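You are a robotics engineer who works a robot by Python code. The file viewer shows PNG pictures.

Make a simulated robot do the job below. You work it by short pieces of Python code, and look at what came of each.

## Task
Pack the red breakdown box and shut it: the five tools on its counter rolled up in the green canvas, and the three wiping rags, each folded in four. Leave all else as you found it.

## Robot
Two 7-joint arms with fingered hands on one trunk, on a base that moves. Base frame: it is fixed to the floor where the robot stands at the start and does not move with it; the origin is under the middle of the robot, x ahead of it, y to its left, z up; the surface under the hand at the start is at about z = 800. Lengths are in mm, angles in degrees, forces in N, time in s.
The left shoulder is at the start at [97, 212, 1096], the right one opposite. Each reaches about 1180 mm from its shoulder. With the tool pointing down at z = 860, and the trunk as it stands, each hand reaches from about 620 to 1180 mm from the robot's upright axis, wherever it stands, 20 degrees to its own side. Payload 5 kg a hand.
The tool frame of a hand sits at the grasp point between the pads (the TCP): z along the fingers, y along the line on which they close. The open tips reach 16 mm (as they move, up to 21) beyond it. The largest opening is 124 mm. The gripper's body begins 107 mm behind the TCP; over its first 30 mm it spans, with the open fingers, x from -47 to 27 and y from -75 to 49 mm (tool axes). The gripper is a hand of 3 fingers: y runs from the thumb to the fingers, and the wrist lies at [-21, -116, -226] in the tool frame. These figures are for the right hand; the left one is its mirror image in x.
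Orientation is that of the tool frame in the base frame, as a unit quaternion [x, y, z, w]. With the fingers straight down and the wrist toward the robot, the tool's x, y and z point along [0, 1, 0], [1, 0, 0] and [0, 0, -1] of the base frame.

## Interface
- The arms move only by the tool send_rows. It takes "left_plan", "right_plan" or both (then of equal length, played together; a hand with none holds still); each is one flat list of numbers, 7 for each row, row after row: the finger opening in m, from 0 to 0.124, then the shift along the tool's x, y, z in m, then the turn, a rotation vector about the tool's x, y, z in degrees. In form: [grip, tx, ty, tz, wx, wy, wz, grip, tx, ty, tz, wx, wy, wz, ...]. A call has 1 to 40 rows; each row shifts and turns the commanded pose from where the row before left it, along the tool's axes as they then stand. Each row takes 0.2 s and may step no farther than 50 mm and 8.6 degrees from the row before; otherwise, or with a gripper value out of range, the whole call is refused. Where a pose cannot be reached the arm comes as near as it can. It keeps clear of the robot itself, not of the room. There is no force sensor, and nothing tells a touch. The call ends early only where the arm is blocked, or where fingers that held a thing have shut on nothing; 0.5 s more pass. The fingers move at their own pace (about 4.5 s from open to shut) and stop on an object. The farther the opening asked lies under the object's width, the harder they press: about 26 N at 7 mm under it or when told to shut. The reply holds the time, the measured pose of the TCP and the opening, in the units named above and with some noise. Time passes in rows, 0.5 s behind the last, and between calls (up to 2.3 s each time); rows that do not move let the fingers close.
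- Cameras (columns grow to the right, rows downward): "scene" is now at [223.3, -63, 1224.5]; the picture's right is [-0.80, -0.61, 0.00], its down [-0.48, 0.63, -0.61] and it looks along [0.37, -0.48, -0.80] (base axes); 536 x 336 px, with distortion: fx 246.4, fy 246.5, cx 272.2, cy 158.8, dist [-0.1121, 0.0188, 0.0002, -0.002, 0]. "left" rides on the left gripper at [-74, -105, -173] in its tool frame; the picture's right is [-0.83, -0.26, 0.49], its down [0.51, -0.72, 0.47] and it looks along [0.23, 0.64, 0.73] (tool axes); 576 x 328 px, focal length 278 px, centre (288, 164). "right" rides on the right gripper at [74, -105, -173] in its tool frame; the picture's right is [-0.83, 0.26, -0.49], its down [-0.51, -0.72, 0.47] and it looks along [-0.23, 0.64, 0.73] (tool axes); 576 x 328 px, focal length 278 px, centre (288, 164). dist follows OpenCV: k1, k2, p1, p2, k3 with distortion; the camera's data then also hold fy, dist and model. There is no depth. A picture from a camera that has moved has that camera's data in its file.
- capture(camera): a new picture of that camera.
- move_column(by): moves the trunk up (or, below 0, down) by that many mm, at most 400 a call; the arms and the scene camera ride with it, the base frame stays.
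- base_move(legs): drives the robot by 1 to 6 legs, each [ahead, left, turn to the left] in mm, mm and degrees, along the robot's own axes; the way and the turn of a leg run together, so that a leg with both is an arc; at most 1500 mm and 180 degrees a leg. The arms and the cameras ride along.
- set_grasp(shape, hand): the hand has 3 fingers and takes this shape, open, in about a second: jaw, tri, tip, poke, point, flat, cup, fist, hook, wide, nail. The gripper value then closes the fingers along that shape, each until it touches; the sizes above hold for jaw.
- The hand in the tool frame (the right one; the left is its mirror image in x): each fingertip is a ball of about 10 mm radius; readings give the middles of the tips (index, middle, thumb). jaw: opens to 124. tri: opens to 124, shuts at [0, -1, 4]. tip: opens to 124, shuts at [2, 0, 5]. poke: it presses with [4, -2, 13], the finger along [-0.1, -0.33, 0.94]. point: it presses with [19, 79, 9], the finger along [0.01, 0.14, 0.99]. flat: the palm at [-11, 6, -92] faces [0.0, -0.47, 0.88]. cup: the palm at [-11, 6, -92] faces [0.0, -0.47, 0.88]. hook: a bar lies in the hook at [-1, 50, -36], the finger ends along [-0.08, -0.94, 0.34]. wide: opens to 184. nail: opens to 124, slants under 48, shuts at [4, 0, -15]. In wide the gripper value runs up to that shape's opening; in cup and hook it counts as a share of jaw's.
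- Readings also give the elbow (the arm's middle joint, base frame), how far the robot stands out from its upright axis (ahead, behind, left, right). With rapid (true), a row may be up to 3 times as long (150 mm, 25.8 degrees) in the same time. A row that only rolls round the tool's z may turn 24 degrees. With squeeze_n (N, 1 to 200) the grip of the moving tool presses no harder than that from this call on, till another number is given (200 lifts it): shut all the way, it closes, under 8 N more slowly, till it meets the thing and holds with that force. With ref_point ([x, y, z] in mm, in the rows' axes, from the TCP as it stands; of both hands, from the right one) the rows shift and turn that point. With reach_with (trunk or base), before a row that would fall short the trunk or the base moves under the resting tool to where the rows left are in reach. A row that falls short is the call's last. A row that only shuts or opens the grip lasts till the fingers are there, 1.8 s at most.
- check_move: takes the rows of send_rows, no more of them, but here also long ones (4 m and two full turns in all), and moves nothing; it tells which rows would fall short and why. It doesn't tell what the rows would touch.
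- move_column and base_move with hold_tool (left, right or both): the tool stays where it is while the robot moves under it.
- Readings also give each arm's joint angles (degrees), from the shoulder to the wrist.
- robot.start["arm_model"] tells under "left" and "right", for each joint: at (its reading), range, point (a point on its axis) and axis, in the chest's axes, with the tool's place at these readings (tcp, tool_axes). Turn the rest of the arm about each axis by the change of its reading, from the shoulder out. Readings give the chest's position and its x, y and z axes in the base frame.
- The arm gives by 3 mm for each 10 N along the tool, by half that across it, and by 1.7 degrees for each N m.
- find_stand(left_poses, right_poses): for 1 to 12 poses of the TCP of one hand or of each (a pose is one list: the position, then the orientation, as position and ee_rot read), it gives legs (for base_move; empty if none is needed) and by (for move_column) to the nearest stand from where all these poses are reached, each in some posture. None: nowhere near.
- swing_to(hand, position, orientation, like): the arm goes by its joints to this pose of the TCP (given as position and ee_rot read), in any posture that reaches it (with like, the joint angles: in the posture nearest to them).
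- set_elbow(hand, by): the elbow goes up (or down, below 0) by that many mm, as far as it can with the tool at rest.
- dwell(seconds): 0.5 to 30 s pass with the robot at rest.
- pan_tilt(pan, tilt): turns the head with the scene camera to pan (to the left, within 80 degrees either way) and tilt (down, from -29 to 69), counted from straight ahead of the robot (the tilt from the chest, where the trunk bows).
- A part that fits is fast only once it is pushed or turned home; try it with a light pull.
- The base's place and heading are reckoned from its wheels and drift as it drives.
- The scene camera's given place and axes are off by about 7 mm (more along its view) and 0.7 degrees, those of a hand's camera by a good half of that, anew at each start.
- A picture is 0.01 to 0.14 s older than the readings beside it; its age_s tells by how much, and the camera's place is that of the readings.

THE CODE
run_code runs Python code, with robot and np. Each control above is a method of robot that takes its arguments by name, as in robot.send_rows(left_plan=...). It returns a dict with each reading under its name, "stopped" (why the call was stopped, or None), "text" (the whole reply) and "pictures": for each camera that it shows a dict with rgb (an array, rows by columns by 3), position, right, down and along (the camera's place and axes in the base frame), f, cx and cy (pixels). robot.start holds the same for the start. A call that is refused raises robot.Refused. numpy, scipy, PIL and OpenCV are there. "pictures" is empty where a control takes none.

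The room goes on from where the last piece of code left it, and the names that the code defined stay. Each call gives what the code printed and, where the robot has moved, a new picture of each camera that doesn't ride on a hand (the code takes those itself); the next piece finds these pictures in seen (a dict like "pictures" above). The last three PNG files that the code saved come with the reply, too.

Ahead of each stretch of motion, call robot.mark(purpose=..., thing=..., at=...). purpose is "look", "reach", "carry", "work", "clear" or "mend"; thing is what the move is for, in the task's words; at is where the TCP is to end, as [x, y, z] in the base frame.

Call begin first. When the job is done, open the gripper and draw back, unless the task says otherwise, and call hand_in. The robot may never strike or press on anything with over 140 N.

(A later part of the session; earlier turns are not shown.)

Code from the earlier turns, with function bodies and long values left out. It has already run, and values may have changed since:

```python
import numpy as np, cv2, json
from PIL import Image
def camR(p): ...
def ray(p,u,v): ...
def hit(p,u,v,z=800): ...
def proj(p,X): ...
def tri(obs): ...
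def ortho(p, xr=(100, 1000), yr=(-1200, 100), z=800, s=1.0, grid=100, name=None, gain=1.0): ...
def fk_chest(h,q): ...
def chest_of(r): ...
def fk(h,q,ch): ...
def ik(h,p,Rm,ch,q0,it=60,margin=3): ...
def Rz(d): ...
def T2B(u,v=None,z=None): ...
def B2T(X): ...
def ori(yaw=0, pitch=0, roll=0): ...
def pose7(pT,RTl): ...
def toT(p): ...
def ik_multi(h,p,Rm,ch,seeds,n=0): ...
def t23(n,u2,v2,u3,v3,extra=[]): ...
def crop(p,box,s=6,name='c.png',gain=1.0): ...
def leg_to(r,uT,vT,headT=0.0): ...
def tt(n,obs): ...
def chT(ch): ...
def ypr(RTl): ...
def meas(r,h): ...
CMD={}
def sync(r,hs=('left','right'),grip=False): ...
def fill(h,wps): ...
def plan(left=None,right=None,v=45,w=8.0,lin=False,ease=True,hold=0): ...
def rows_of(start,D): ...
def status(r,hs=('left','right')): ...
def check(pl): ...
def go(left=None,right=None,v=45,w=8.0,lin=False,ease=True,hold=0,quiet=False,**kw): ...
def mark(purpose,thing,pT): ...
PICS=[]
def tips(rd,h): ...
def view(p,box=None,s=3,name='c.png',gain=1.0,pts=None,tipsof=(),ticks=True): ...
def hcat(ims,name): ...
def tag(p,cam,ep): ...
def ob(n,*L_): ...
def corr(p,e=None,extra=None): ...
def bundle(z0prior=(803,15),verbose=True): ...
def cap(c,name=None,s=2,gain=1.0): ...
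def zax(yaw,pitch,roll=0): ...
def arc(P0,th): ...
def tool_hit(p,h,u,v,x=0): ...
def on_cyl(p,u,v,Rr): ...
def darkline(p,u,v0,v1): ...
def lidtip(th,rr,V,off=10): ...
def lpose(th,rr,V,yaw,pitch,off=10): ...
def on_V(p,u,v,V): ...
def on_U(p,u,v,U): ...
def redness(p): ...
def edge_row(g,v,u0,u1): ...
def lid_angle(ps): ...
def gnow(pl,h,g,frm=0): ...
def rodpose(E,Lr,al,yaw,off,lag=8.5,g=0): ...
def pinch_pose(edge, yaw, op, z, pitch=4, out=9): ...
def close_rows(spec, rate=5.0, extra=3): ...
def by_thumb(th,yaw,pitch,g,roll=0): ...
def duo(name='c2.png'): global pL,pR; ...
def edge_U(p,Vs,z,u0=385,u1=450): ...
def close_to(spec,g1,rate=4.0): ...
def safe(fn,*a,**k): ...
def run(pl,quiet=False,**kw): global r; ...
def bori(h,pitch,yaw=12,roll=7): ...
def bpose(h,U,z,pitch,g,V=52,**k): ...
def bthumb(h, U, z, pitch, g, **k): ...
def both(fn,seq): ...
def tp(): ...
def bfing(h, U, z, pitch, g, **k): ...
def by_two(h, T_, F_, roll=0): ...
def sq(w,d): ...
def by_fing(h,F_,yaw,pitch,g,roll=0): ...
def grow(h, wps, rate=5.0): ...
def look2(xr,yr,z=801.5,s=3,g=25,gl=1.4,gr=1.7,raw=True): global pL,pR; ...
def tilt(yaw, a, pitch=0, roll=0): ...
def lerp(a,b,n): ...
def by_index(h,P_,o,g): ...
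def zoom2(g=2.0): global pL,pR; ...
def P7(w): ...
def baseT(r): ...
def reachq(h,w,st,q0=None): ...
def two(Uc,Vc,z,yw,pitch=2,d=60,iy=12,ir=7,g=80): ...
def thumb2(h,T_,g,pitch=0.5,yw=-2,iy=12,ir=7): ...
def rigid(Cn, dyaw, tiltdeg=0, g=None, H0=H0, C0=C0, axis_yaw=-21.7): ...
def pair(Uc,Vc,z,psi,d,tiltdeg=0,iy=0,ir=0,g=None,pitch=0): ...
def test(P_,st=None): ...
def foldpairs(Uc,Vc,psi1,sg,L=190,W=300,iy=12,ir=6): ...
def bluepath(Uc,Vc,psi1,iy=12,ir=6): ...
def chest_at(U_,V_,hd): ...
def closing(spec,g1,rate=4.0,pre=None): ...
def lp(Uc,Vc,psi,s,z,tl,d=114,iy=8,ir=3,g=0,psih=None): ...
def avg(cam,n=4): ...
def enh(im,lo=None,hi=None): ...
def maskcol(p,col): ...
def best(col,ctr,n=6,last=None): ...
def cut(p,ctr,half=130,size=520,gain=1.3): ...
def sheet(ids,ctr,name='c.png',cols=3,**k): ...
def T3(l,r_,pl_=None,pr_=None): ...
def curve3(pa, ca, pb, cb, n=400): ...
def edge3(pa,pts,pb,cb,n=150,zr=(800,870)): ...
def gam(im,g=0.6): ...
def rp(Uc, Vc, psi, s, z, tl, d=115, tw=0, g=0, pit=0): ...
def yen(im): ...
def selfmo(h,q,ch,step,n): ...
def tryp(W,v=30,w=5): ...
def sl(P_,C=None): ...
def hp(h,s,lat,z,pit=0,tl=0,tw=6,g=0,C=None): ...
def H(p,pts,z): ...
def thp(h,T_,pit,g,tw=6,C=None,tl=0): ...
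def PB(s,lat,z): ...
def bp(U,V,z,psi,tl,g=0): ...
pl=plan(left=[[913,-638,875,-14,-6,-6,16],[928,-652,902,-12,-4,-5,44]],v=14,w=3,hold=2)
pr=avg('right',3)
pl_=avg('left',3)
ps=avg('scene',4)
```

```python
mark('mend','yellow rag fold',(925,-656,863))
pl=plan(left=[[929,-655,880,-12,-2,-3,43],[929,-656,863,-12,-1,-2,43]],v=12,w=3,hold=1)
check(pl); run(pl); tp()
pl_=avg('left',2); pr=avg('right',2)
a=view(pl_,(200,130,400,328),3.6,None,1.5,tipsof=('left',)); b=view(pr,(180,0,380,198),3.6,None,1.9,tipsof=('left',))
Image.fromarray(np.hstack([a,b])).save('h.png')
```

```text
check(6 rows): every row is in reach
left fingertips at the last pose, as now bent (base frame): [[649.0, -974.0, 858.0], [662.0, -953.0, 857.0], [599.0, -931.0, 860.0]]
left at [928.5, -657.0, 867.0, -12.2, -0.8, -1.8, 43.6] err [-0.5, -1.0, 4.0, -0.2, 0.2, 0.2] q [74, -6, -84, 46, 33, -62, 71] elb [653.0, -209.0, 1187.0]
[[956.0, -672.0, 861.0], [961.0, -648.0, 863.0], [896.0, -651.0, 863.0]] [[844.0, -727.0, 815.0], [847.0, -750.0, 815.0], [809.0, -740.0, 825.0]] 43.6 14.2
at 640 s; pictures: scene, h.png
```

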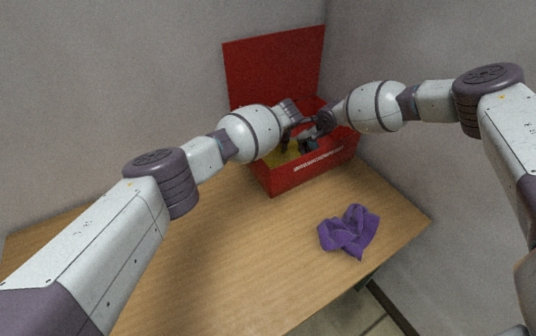

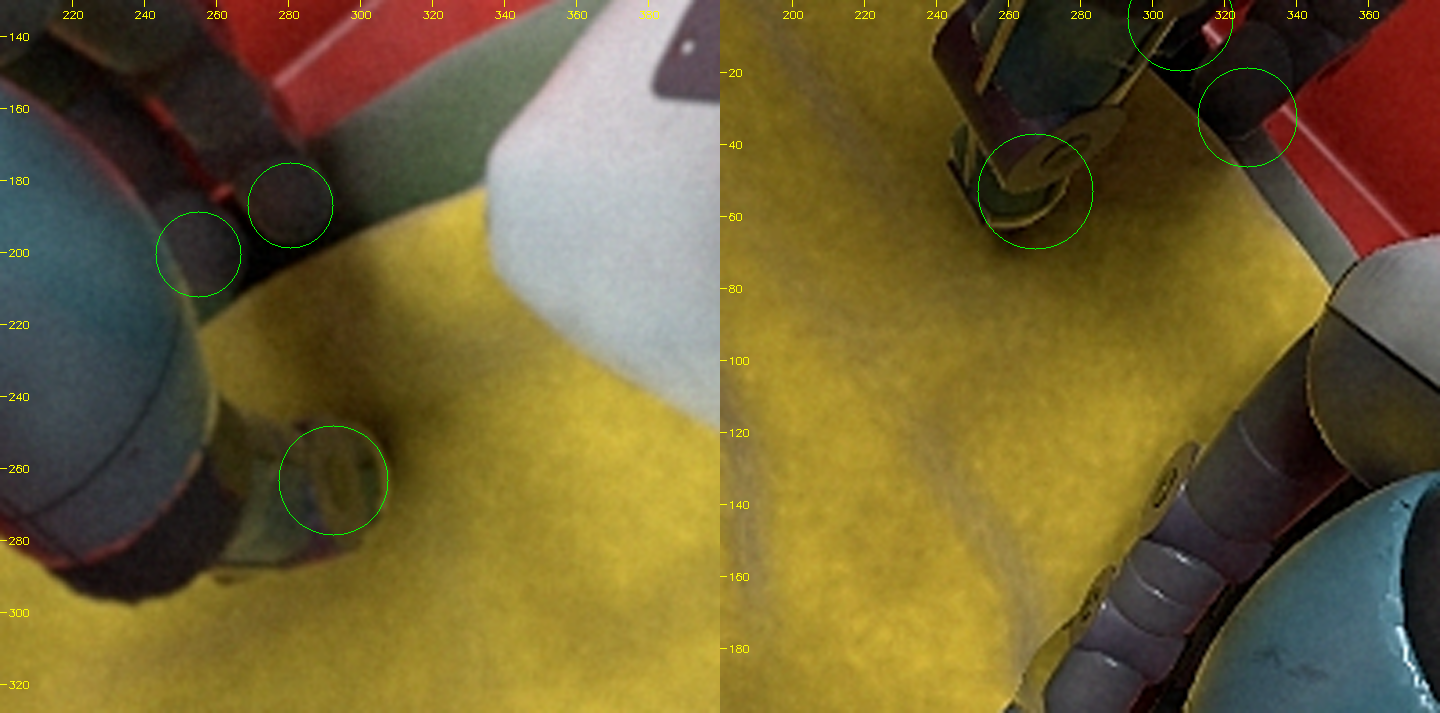

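```python
mark('mend','yellow rag fold',(918,-667,869))
pl=plan(left=[[928,-659,872,-15,-1,-3,43],[925,-667,871,-21,-2,-4,43]],v=8,w=3)
check(pl); run(pl); tp()
pl_=avg('left',2); pr=avg('right',2)
a=view(pl_,(200,130,400,328),3.6,None,1.5,tipsof=('left',)); b=view(pr,(180,0,380,198),3.6,None,1.9,tipsof=('left',))
Image.fromarray(np.hstack([a,b])).save('h.png')
```

```text
check(5 rows): every row is in reach
left fingertips at the last pose, as now bent (base frame): [[636.0, -985.0, 866.0], [653.0, -968.0, 864.0], [595.0, -936.0, 869.0]]
left at [925.2, -667.6, 871.8, -21.0, -2.0, -3.7, 43.9] err [0.2, -0.6, 0.8, -0.0, -0.0, 0.3] q [74, -4, -82, 46, 38, -57, 61] elb [659.0, -199.0, 1187.0]
[[950.0, -687.0, 866.0], [961.0, -664.0, 865.0], [894.0, -657.0, 869.0]] [[844.0, -727.0, 814.0], [848.0, -749.0, 814.0], [810.0, -739.0, 824.0]] 43.9 14.9
at 643 s; pictures: scene, h.png
```

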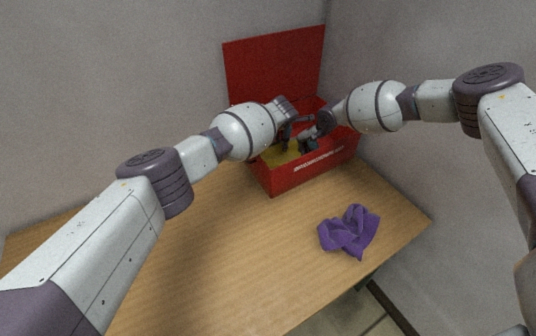

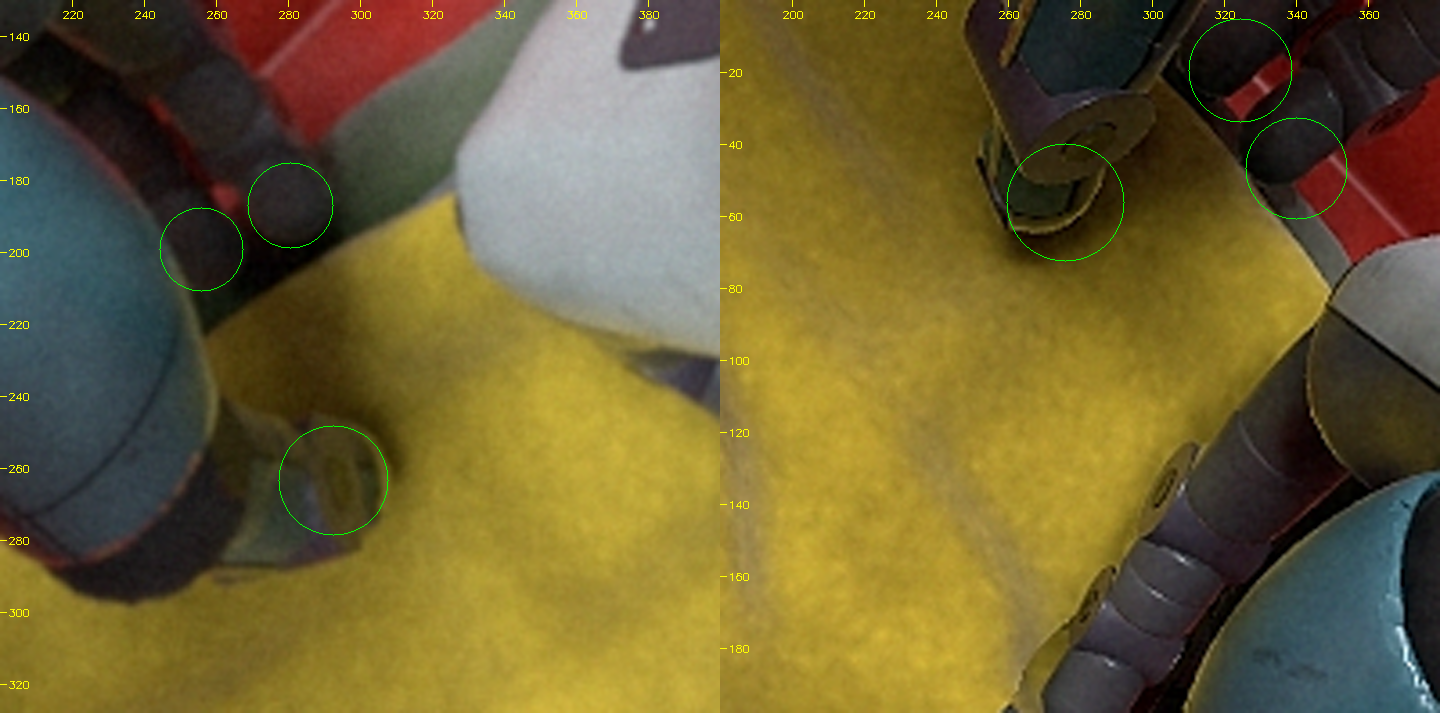

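```python
c=CMD['left'].copy()
D=np.array(lerp(c,[918,-664.5,868.5,-21,2,-4,20],6)+[np.array([918,-664.5,868.5,-21,2,-4,20])]*2)
run({'left':D}); tp()
pl_=avg('left',2); pr=avg('right',2)
a=view(pl_,(200,130,400,328),3.6,None,1.5,tipsof=('left',)); b=view(pr,(180,0,380,198),3.6,None,1.9,tipsof=('left',))
Image.fromarray(np.hstack([a,b])).save('h.png')
```

```text
left at [918.0, -664.6, 868.8, -21.1, 2.1, -3.7, 22.4] err [0.0, -0.1, 0.3, -0.1, 0.1, 0.3] q [73, -2, -84, 52, 32, -57, 67] elb [663.0, -181.0, 1177.0]
[[934.0, -679.0, 865.0], [942.0, -656.0, 863.0], [899.0, -657.0, 865.0]] [[844.0, -726.0, 813.0], [848.0, -749.0, 814.0], [810.0, -739.0, 824.0]] 22.4 14.9
at 645 s; pictures: scene, h.png
```

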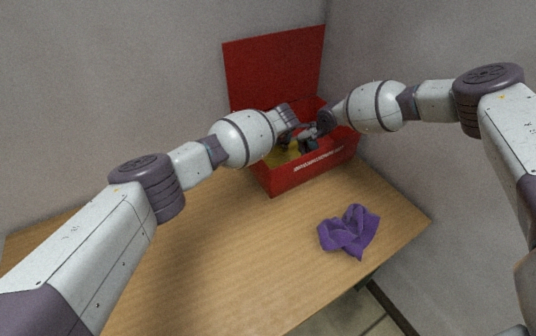

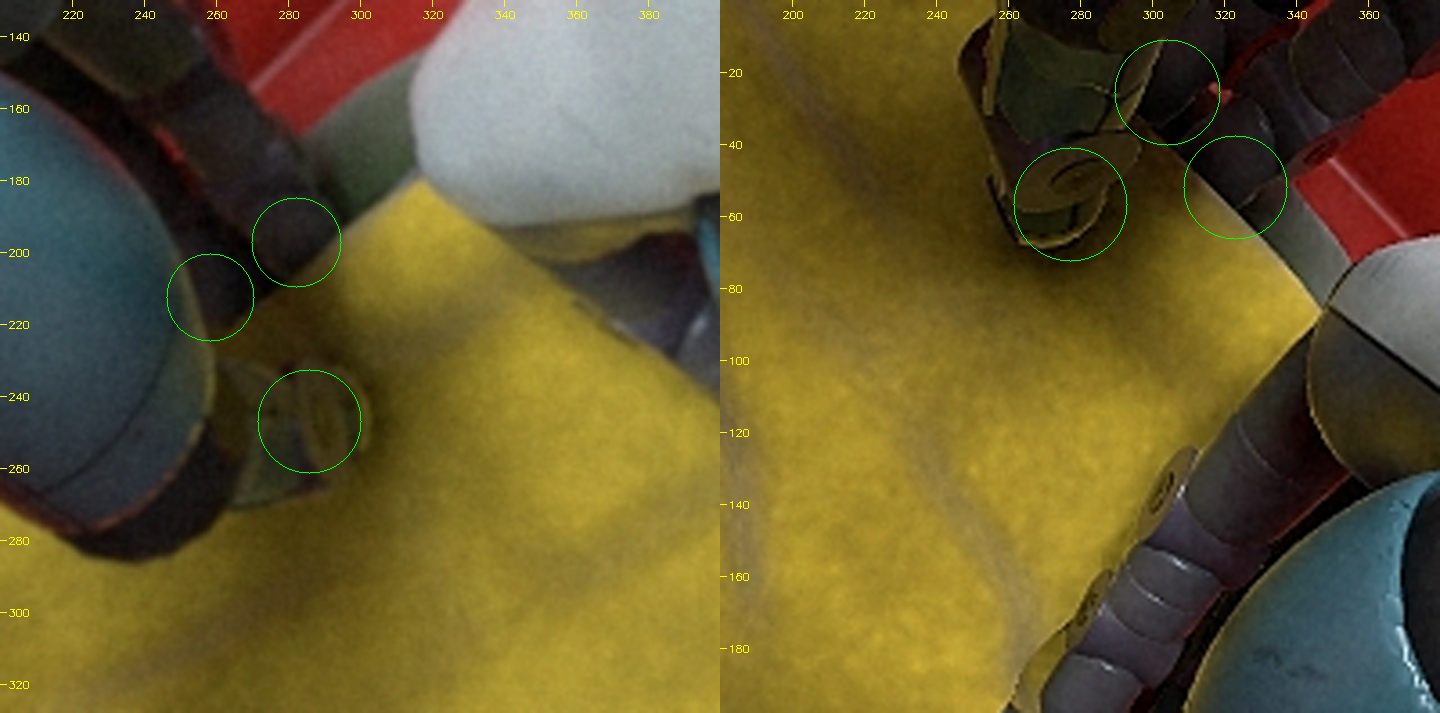

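```python
c=CMD['left'].copy(); e=np.array([920,-665.3,866.5,-21,2,-4,0])
D=np.array(lerp(c,e,5)+[e]*5)
safe(run,{'left':D}); tp()
pl_=avg('left',2); pr=avg('right',2)
a=view(pl_,(200,130,400,328),3.6,None,1.5,tipsof=('left',)); b=view(pr,(180,0,380,198),3.6,None,1.9,tipsof=('left',))
Image.fromarray(np.hstack([a,b])).save('h.png')
```

```text
left at [920.3, -665.8, 867.0, -21.1, 2.0, -3.6, 0.7] err [0.3, -0.5, 0.5, -0.1, 0.0, 0.4] q [73, -2, -84, 51, 32, -56, 66] elb [661.0, -184.0, 1177.0]
[[926.0, -678.0, 864.0], [931.0, -655.0, 863.0], [914.0, -663.0, 865.0]] [[843.0, -726.0, 814.0], [848.0, -750.0, 814.0], [810.0, -740.0, 824.0]] 0.7 14.9
at 651 s; pictures: scene, h.png
```

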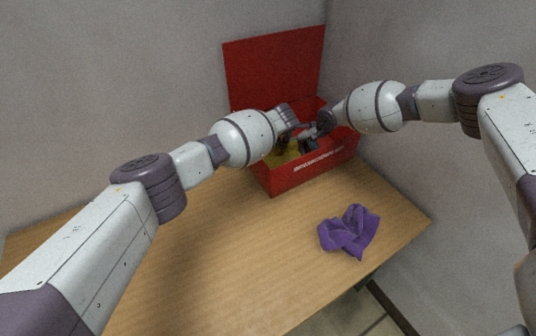

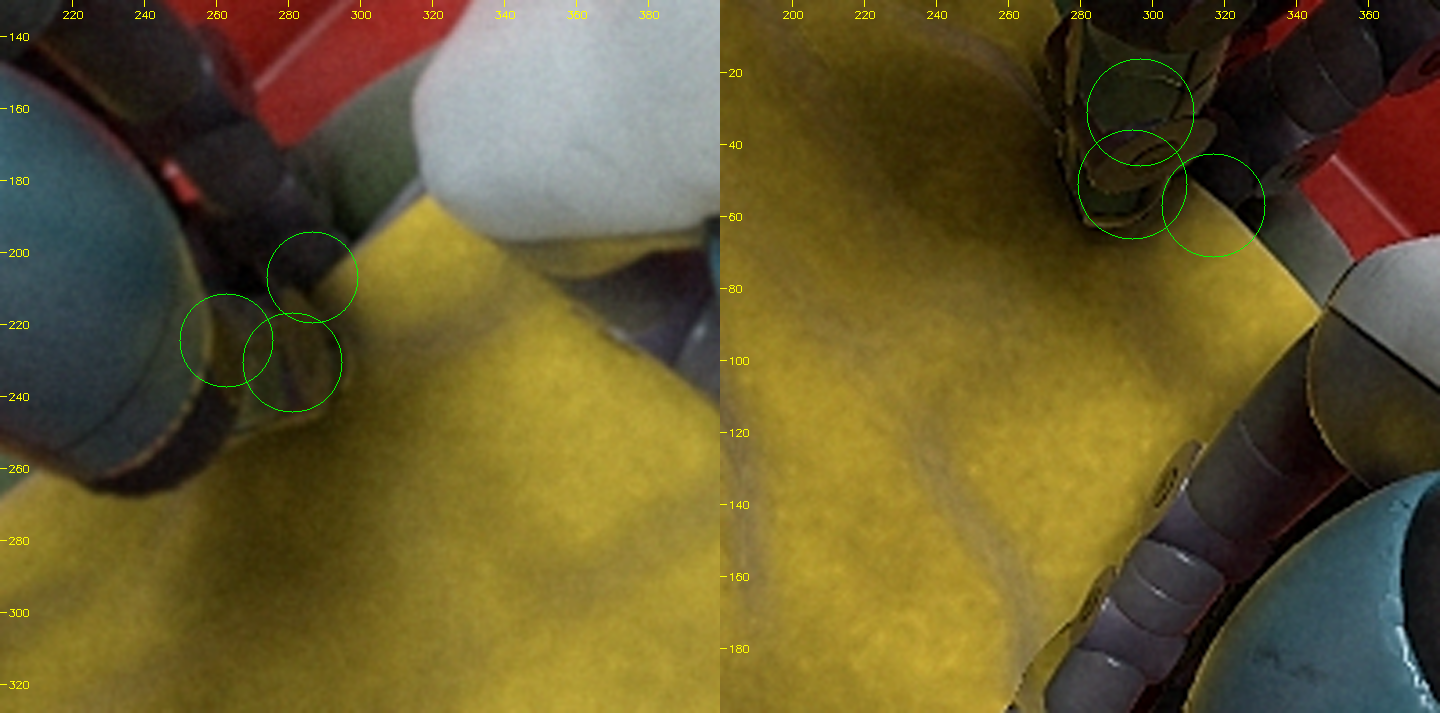

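```python
mark('mend','yellow rag fold',(945,-672,888))
safe(go,left=[[925,-667,880,-20,2,-4,0],[945,-672,888,-15,0,-4,0]],v=7,w=3,hold=1); tp()
pl_=avg('left',2); pr=avg('right',2)
Image.fromarray(view(pr,(0,0,420,300),3,None,1.6)).save('r.png')
Image.fromarray(view(pl_,(150,100,576,328),3,None,1.3)).save('l.png')
```

```text
left at [944.7, -672.7, 887.7, -15.2, -0.1, -3.7, 0.3] err [-0.3, -0.7, -0.3, -0.2, -0.1, 0.3] q [76, -7, -82, 43, 35, -58, 66] elb [653.0, -218.0, 1198.0]
[[950.0, -685.0, 884.0], [954.0, -661.0, 884.0], [938.0, -672.0, 886.0]] [[847.0, -726.0, 814.0], [849.0, -749.0, 815.0], [811.0, -739.0, 825.0]] 0.3 15.8
at 653 s; pictures: scene, r.png, l.png
```

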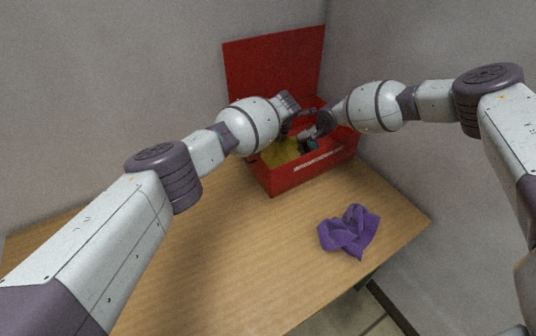

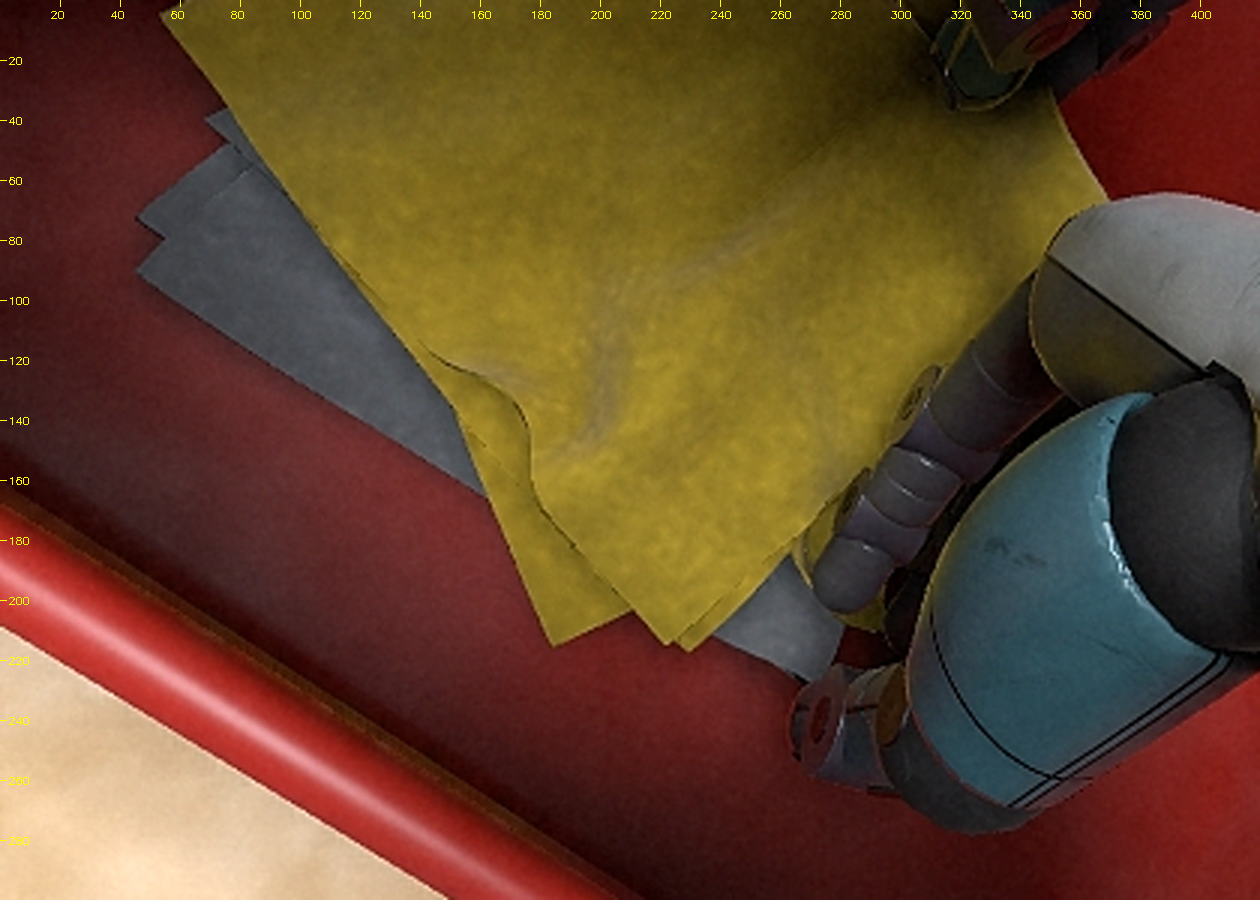

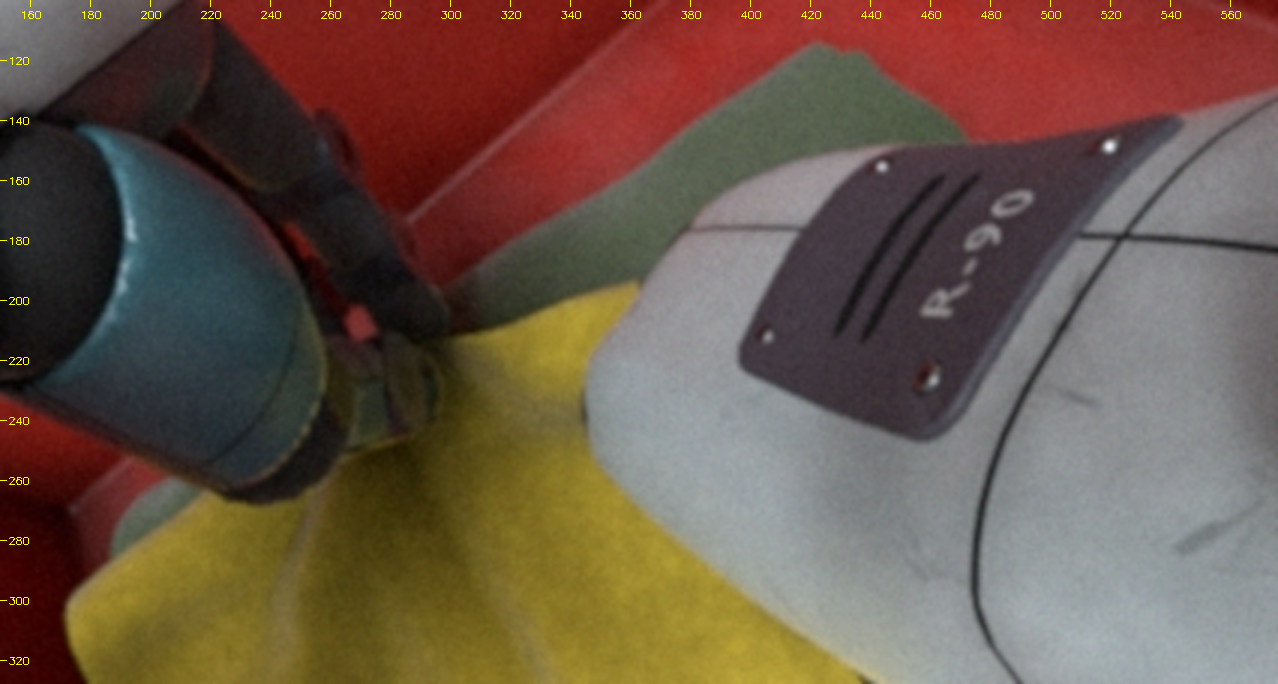

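```python
print([hit(pr,u,v,807)[:2].round(0).tolist() for u,v in [(222,214),(229,217),(185,215),(295,210),(53,4)]])
mark('mend','yellow rag fold',(968,-680,884))
safe(go,left=[[968,-680,884,-9,-3,-4,0]],v=6,w=3,hold=1); tp()
pl_=avg('left',2); pr=avg('right',2)
Image.fromarray(view(pr,(0,0,420,300),3,None,1.6)).save('r.png')
Image.fromarray(view(pl_,(100,100,526,328),3,None,1.3)).save('l.png')
```

```text
[[808.0, -698.0], [809.0, -703.0], [792.0, -678.0], [846.0, -745.0], [852.0, -523.0]]
left at [968.7, -680.3, 884.4, -9.0, -3.1, -3.9, 0.3] err [0.7, -0.3, 0.4, -0.0, -0.1, 0.1] q [77, -15, -79, 24, 38, -55, 62] elb [619.0, -280.0, 1219.0]
[[975.0, -691.0, 880.0], [977.0, -667.0, 880.0], [962.0, -680.0, 883.0]] [[842.0, -726.0, 814.0], [848.0, -749.0, 813.0], [810.0, -739.0, 823.0]] 0.3 14.9
at 655 s; pictures: scene, r.png, l.png
```

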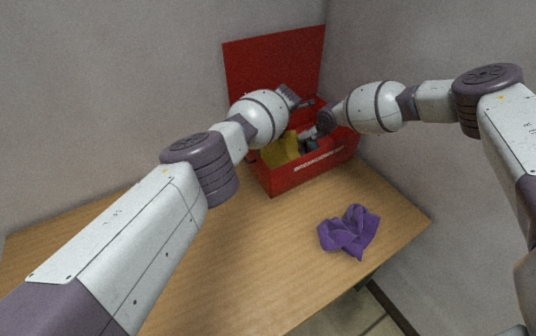

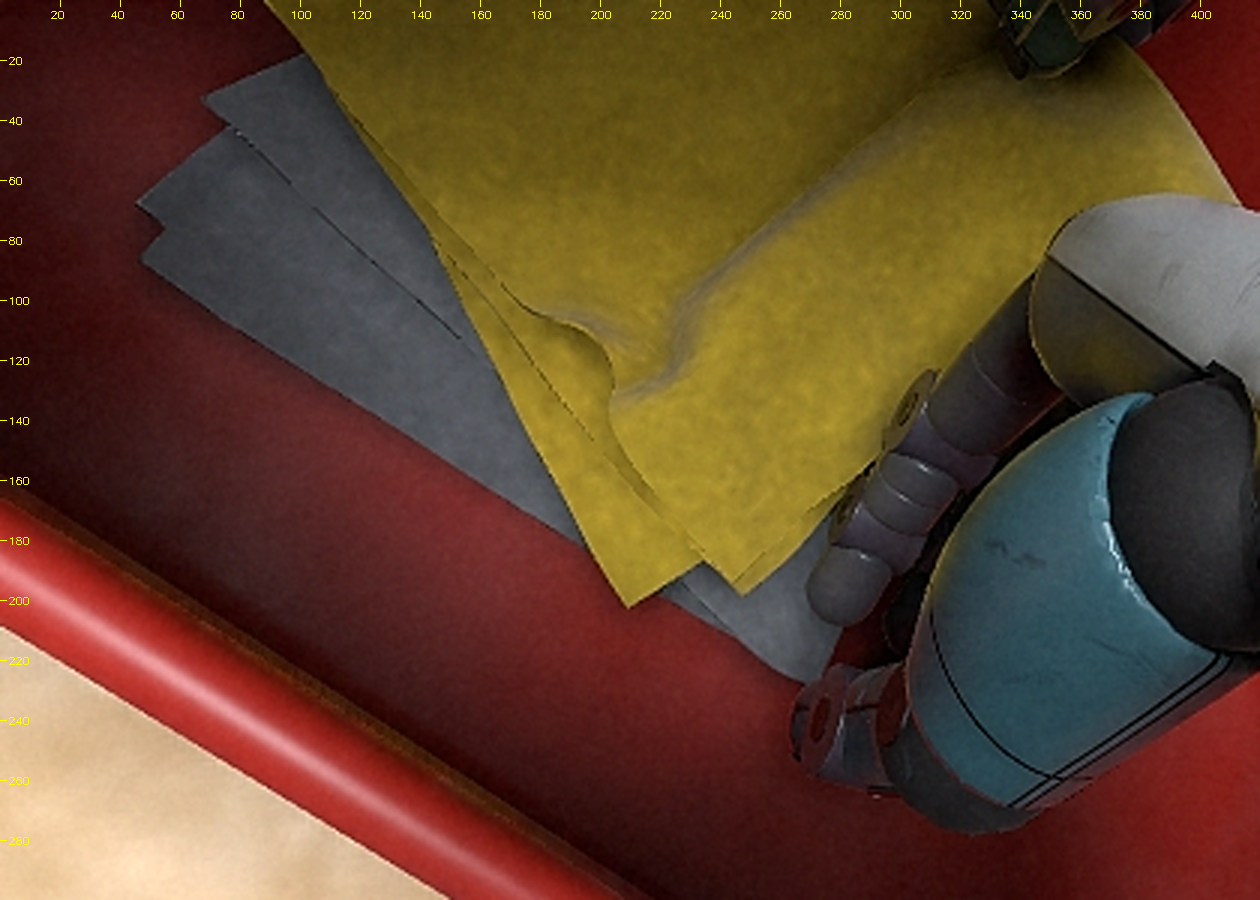

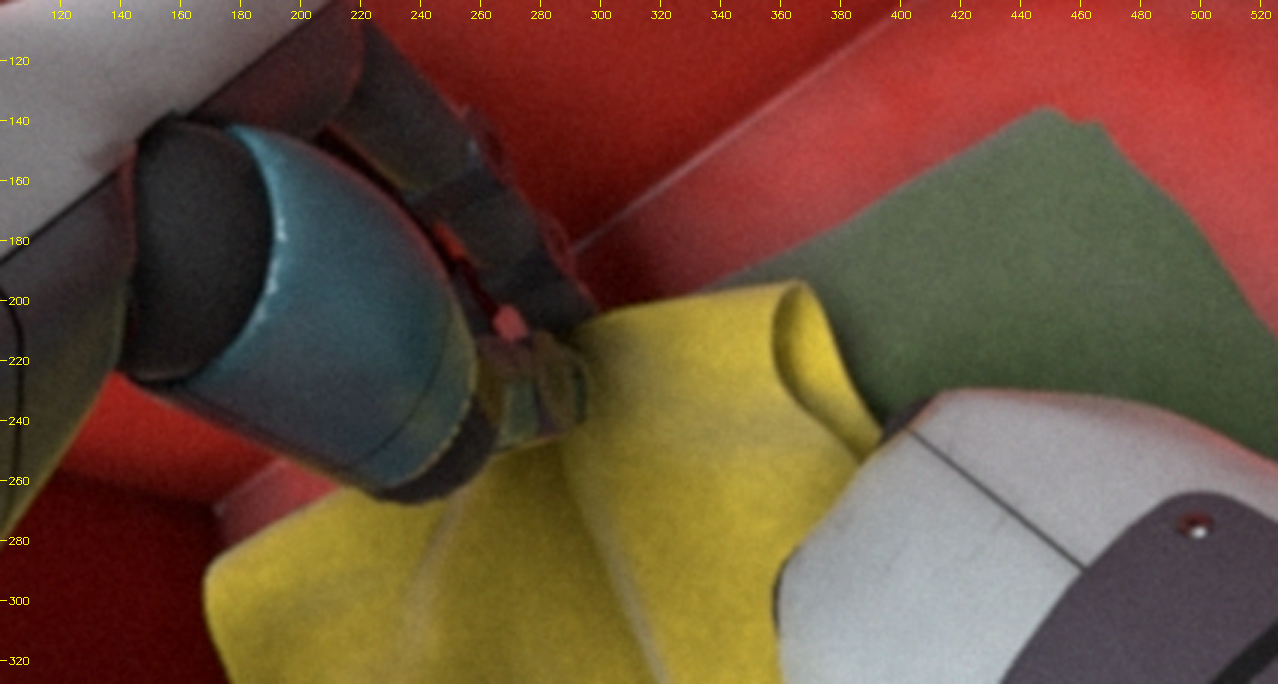

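```python
mark('clear','yellow rag corner',(850,-775,890))
pl=plan(right=[[830,-742,831,8,-15,-3,16],[836,-762,850,8,-13,-3,16],[850,-775,890,8,-10,-3,16]],v=16,w=3,hold=1)
check(pl); run(pl)
pl_=avg('left',2); pr=avg('right',2)
Image.fromarray(view(pr,(0,28,420,328),3,None,1.6)).save('r.png')
Image.fromarray(view(pl_,(150,100,576,328),3,None,1.3)).save('l.png')
```

```text
check(8 rows): every row is in reach
right fingertips at the last pose, as now bent (base frame): [[527.0, -1025.0, 883.0], [524.0, -1049.0, 883.0], [492.0, -1026.0, 890.0]]
right at [850.5, -774.1, 890.8, 8.0, -10.0, -3.2, 14.9] err [0.5, 0.9, 0.8, 0.0, -0.0, -0.2] q [96, 43, -120, 70, 97, -34, -1] elb [388.0, -797.0, 1345.0]
at 657 s; pictures: scene, r.png, l.png
```

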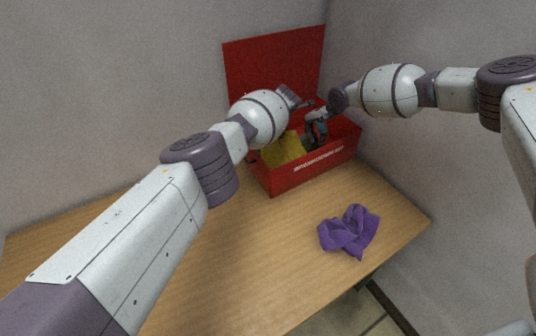

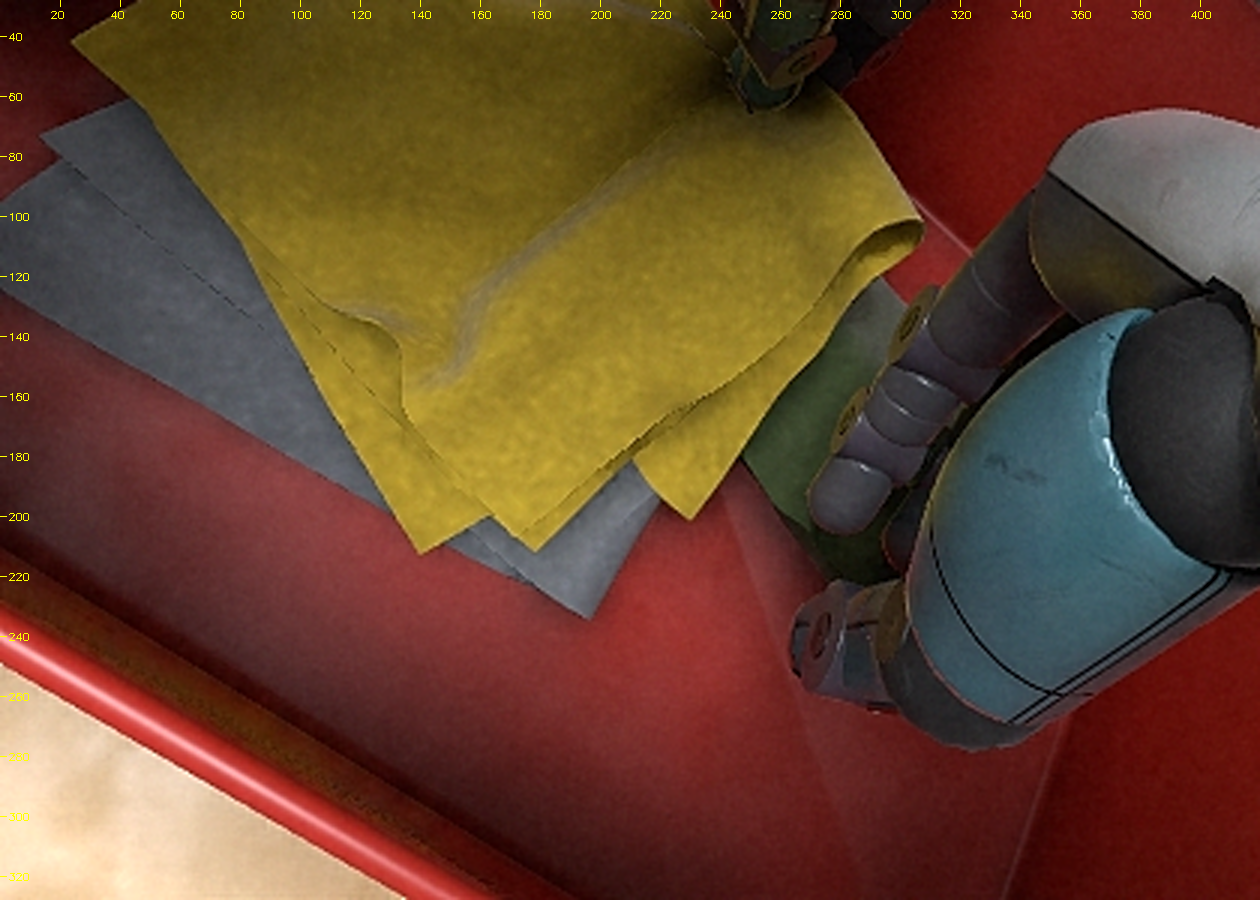

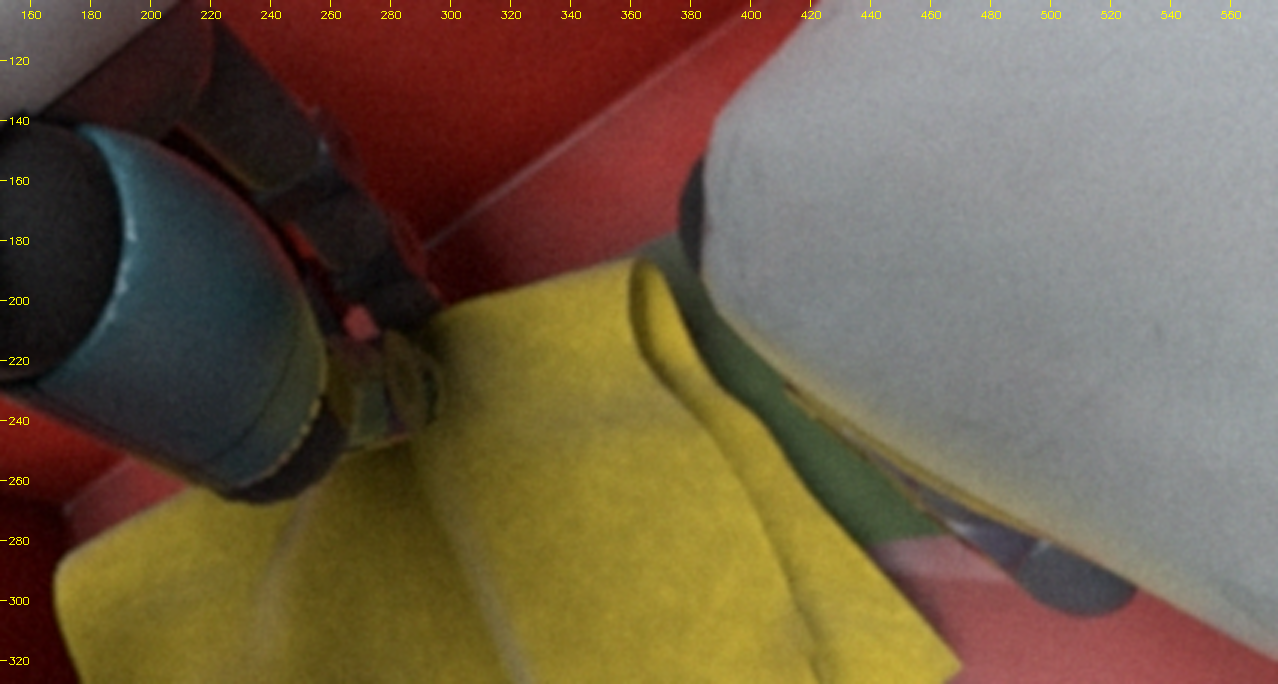

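```python
prev=corr(PICS[[i for i in range(len(PICS)) if PICS[i]['cam']=='right'][-3]])
print(prev['position'],pr['position'])
print('A',tri([(pr,230,201),(pl_,470,322)]), hit(pr,230,201,812))
print('L2',tri([(pr,178,211),(prev,247,198)]),'L3',tri([(pr,140,212),(prev,210,202)]))
print('foldend',tri([(pr,306,103),(pl_,365,186)]))
print('left corner',[hit(pr,24,42,z).round(0) for z in (815,830)])
print('blue',[hit(pr,u,v,805)[:2].round(0).tolist() for u,v in [(196,234),(13,72)]])
ps=avg('scene',4); Image.fromarray(view(ps,(250,115,330,175),12,None,1.6,tipsof=('left','right'))).save('s.png')
```

```text
[ 761.94736088 -667.82609205 1008.40601071] [ 767.82718697 -706.62336541 1070.80683662]
A (array([ 858.65329668, -746.33571315,  819.46645129]), [3.7, 3.7]) [ 861.82522663 -743.75224496  812.        ]
L2 (array([ 833.32505379, -711.61631484,  783.76327798]), [1.2, 1.2]) L3 (array([ 810.16986516, -687.33481323,  796.51208849]), [0.0, 0.0])
foldend (array([ 947.11640645, -741.525304  ,  892.39284622]), [5.2, 5.2])
left corner [array([ 862., -533.,  815.]), array([ 857., -543.,  830.])]
blue [[820.0, -737.0], [840.0, -543.0]]
at 657 s; pictures: s.png
```

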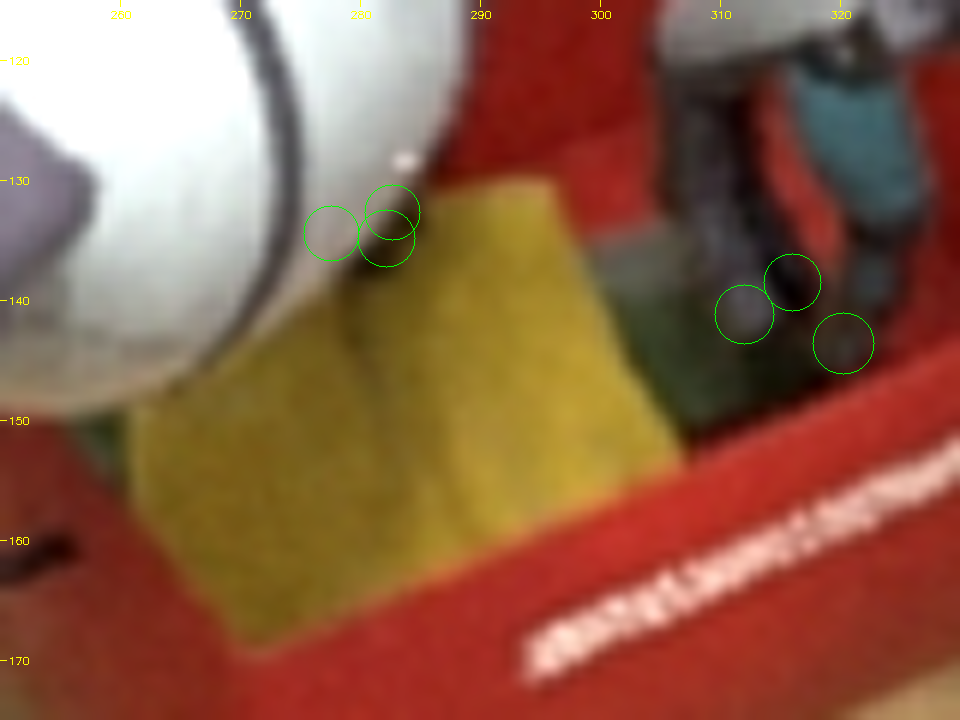

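```python
mark('mend','yellow rag corner',(855,-744,826))
o=(10,-9,-3)
pl=plan(left=[[966,-678,880,-14,-3,-4,0],[964,-677,876,-17,-3,-4,0],[963,-676,874,-18,-3,-4,0]],
        right=[by_index('right',[868,-746,850],o,16),by_index('right',[869,-737,832],o,16),by_index('right',[868,-735,821],o,16)],v=[14,9,6],w=3,hold=1)
check(pl); safe(run,pl); tp()
pr=avg('right',3); pl_=avg('left',3)
a=view(pr,(150,90,340,280),4,None,2.0,tipsof=('right',)); b=view(pl_,(330,138,520,328),4,None,1.5,tipsof=('right',))
Image.fromarray(np.hstack([a,b])).save('h.png')
```

```text
check(9 rows): every row is in reach
left fingertips at the last pose, as now bent (base frame): [[653.0, -993.0, 871.0], [666.0, -972.0, 871.0], [645.0, -977.0, 873.0]]
right fingertips at the last pose, as now bent (base frame): [[543.0, -999.0, 821.0], [538.0, -1023.0, 822.0], [506.0, -1000.0, 828.0]]
left at [963.6, -677.0, 874.2, -18.1, -3.0, -3.8, 0.3] err [0.6, -1.0, 0.2, -0.1, -0.0, 0.2] q [76, -12, -78, 29, 40, -53, 53] elb [632.0, -255.0, 1205.0]
right at [854.0, -745.0, 829.5, 10.2, -8.5, -3.0, 14.9] err [1.1, 1.0, 0.6, 0.2, 0.5, 0.0] q [91, 40, -120, 68, 96, -28, -1] elb [403.0, -783.0, 1310.0]
[[968.0, -689.0, 870.0], [973.0, -665.0, 870.0], [957.0, -676.0, 873.0]] [[869.0, -734.0, 821.0], [874.0, -757.0, 822.0], [834.0, -748.0, 828.0]] 0.3 14.9
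at 660 s; pictures: scene, h.png
```

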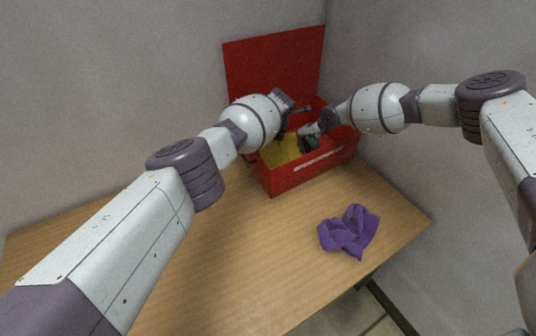

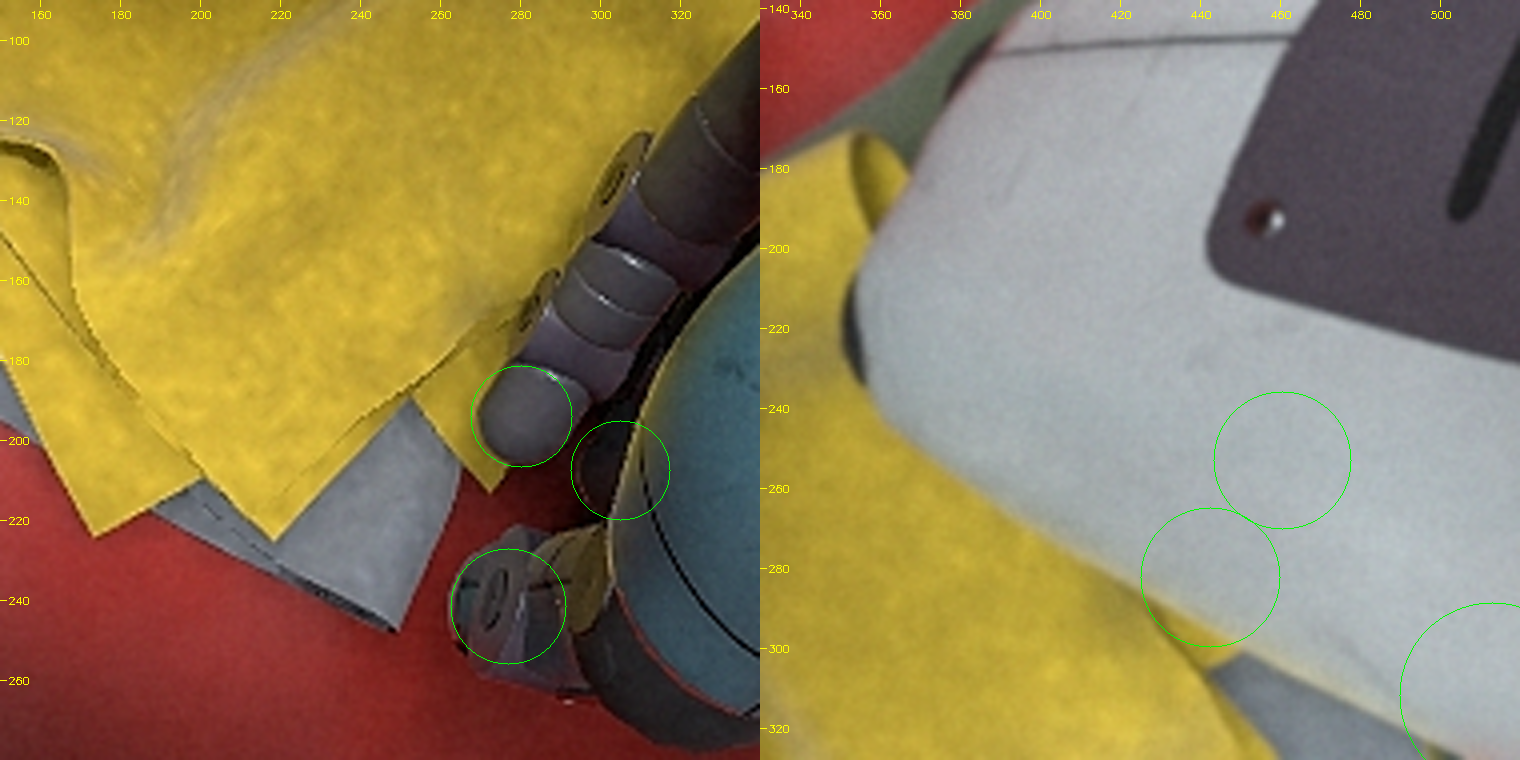

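```python
mark('mend','yellow rag corner',(840,-724,822))
o=(10,-10,-3)
pl=plan(left=[[963,-676,874,-18,-3,-4,0],[960,-675,872,-19,-3,-4,0],[957,-674,871,-20,-3,-4,0]],
        right=[by_index('right',[866,-734,811.5],o,16),by_index('right',[860,-726,812],(10,-11,-3),16),by_index('right',[854,-717,812.5],(10,-12,-3),16)],v=[5,4,4],w=3,hold=1,lin=True)
safe(run,pl); tp()
pr=avg('right',3); pl_=avg('left',3)
Image.fromarray(view(pr,(0,0,420,300),3,None,1.6)).save('r.png')
print([hit(pr,u,v,807)[:2].round(0).tolist() for u,v in [(222,214)]])
```

```text
left at [957.6, -675.0, 872.4, -19.8, -3.0, -3.8, 0.3] err [0.6, -1.0, 1.4, 0.2, 0.0, 0.2] q [75, -10, -78, 32, 40, -53, 53] elb [638.0, -243.0, 1200.0]
right at [840.5, -727.9, 823.5, 10.0, -11.5, -3.2, 15.2] err [1.2, -0.0, 2.2, 0.0, 0.5, -0.2] q [92, 39, -122, 70, 92, -30, 5] elb [409.0, -781.0, 1315.0]
[[962.0, -687.0, 868.0], [968.0, -664.0, 868.0], [951.0, -674.0, 871.0]] [[854.0, -717.0, 815.0], [860.0, -740.0, 815.0], [821.0, -731.0, 823.0]] 0.3 15.2
[[817.0, -691.0]]
at 662 s; pictures: scene, r.png
```

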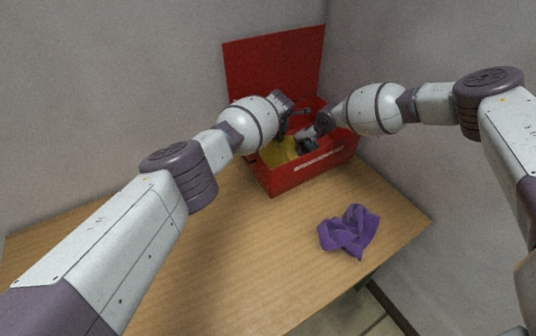

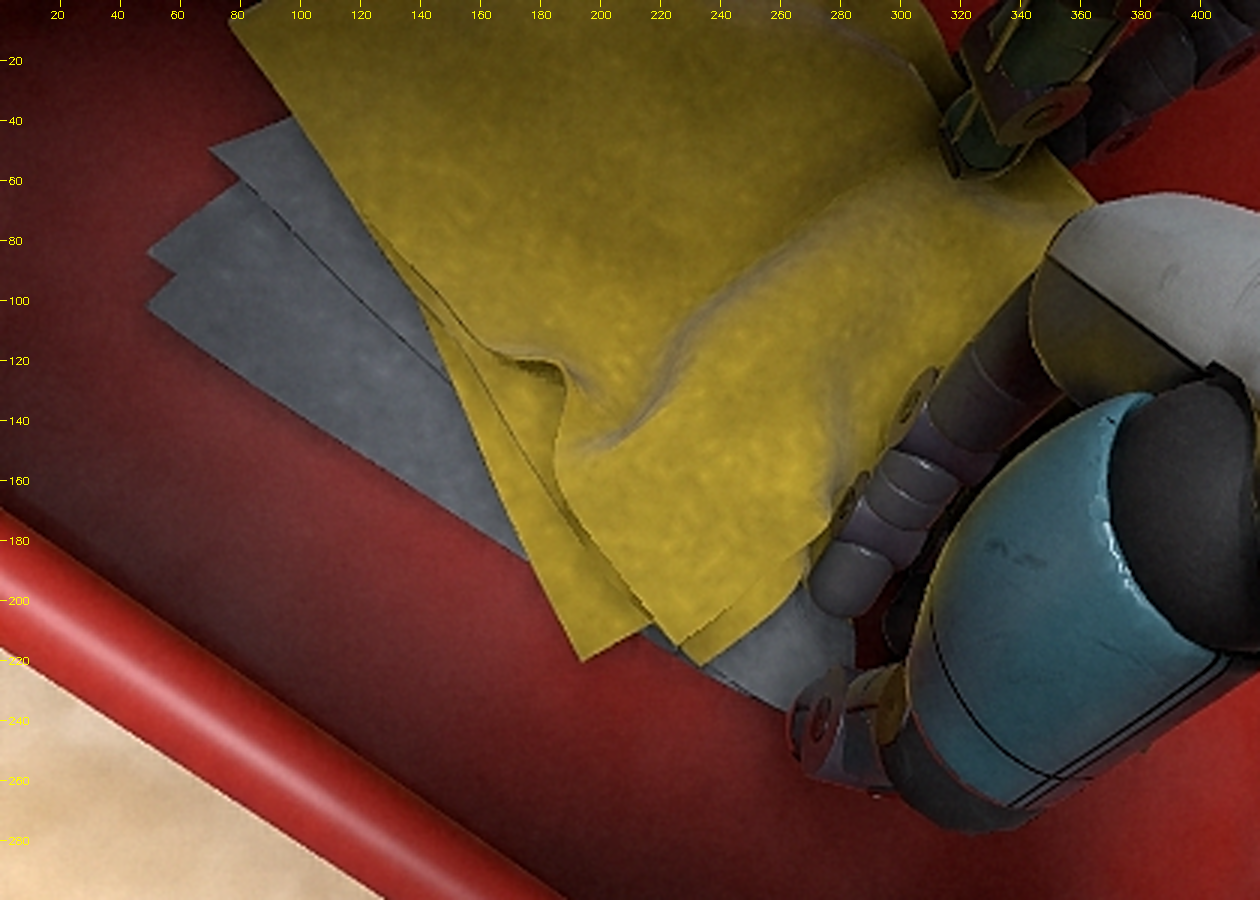

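```python
a=view(pr,(230,140,330,240),7,None,2.2,tipsof=('right',))
mark('clear','yellow rag',(850,-765,885))
pl=plan(right=[[841,-730,833,10,-12,-3,16],[845,-750,855,10,-11,-3,16],[850,-765,885,8,-10,-3,16]],v=16,w=3,hold=1)
safe(run,pl)
pl_=avg('left',2); pr=avg('right',2)
Image.fromarray(a).save('h.png')
Image.fromarray(view(pr,(0,28,420,328),3,None,1.6)).save('r.png')
Image.fromarray(view(pl_,(150,100,576,328),3,None,1.3)).save('l.png')
```

```text
right at [851.1, -764.3, 886.0, 8.3, -9.7, -3.0, 15.2] err [1.1, 0.7, 1.0, 0.3, 0.3, 0.0] q [96, 43, -120, 71, 96, -33, 1] elb [389.0, -797.0, 1342.0]
at 664 s; pictures: scene, h.png, r.png, l.png
```

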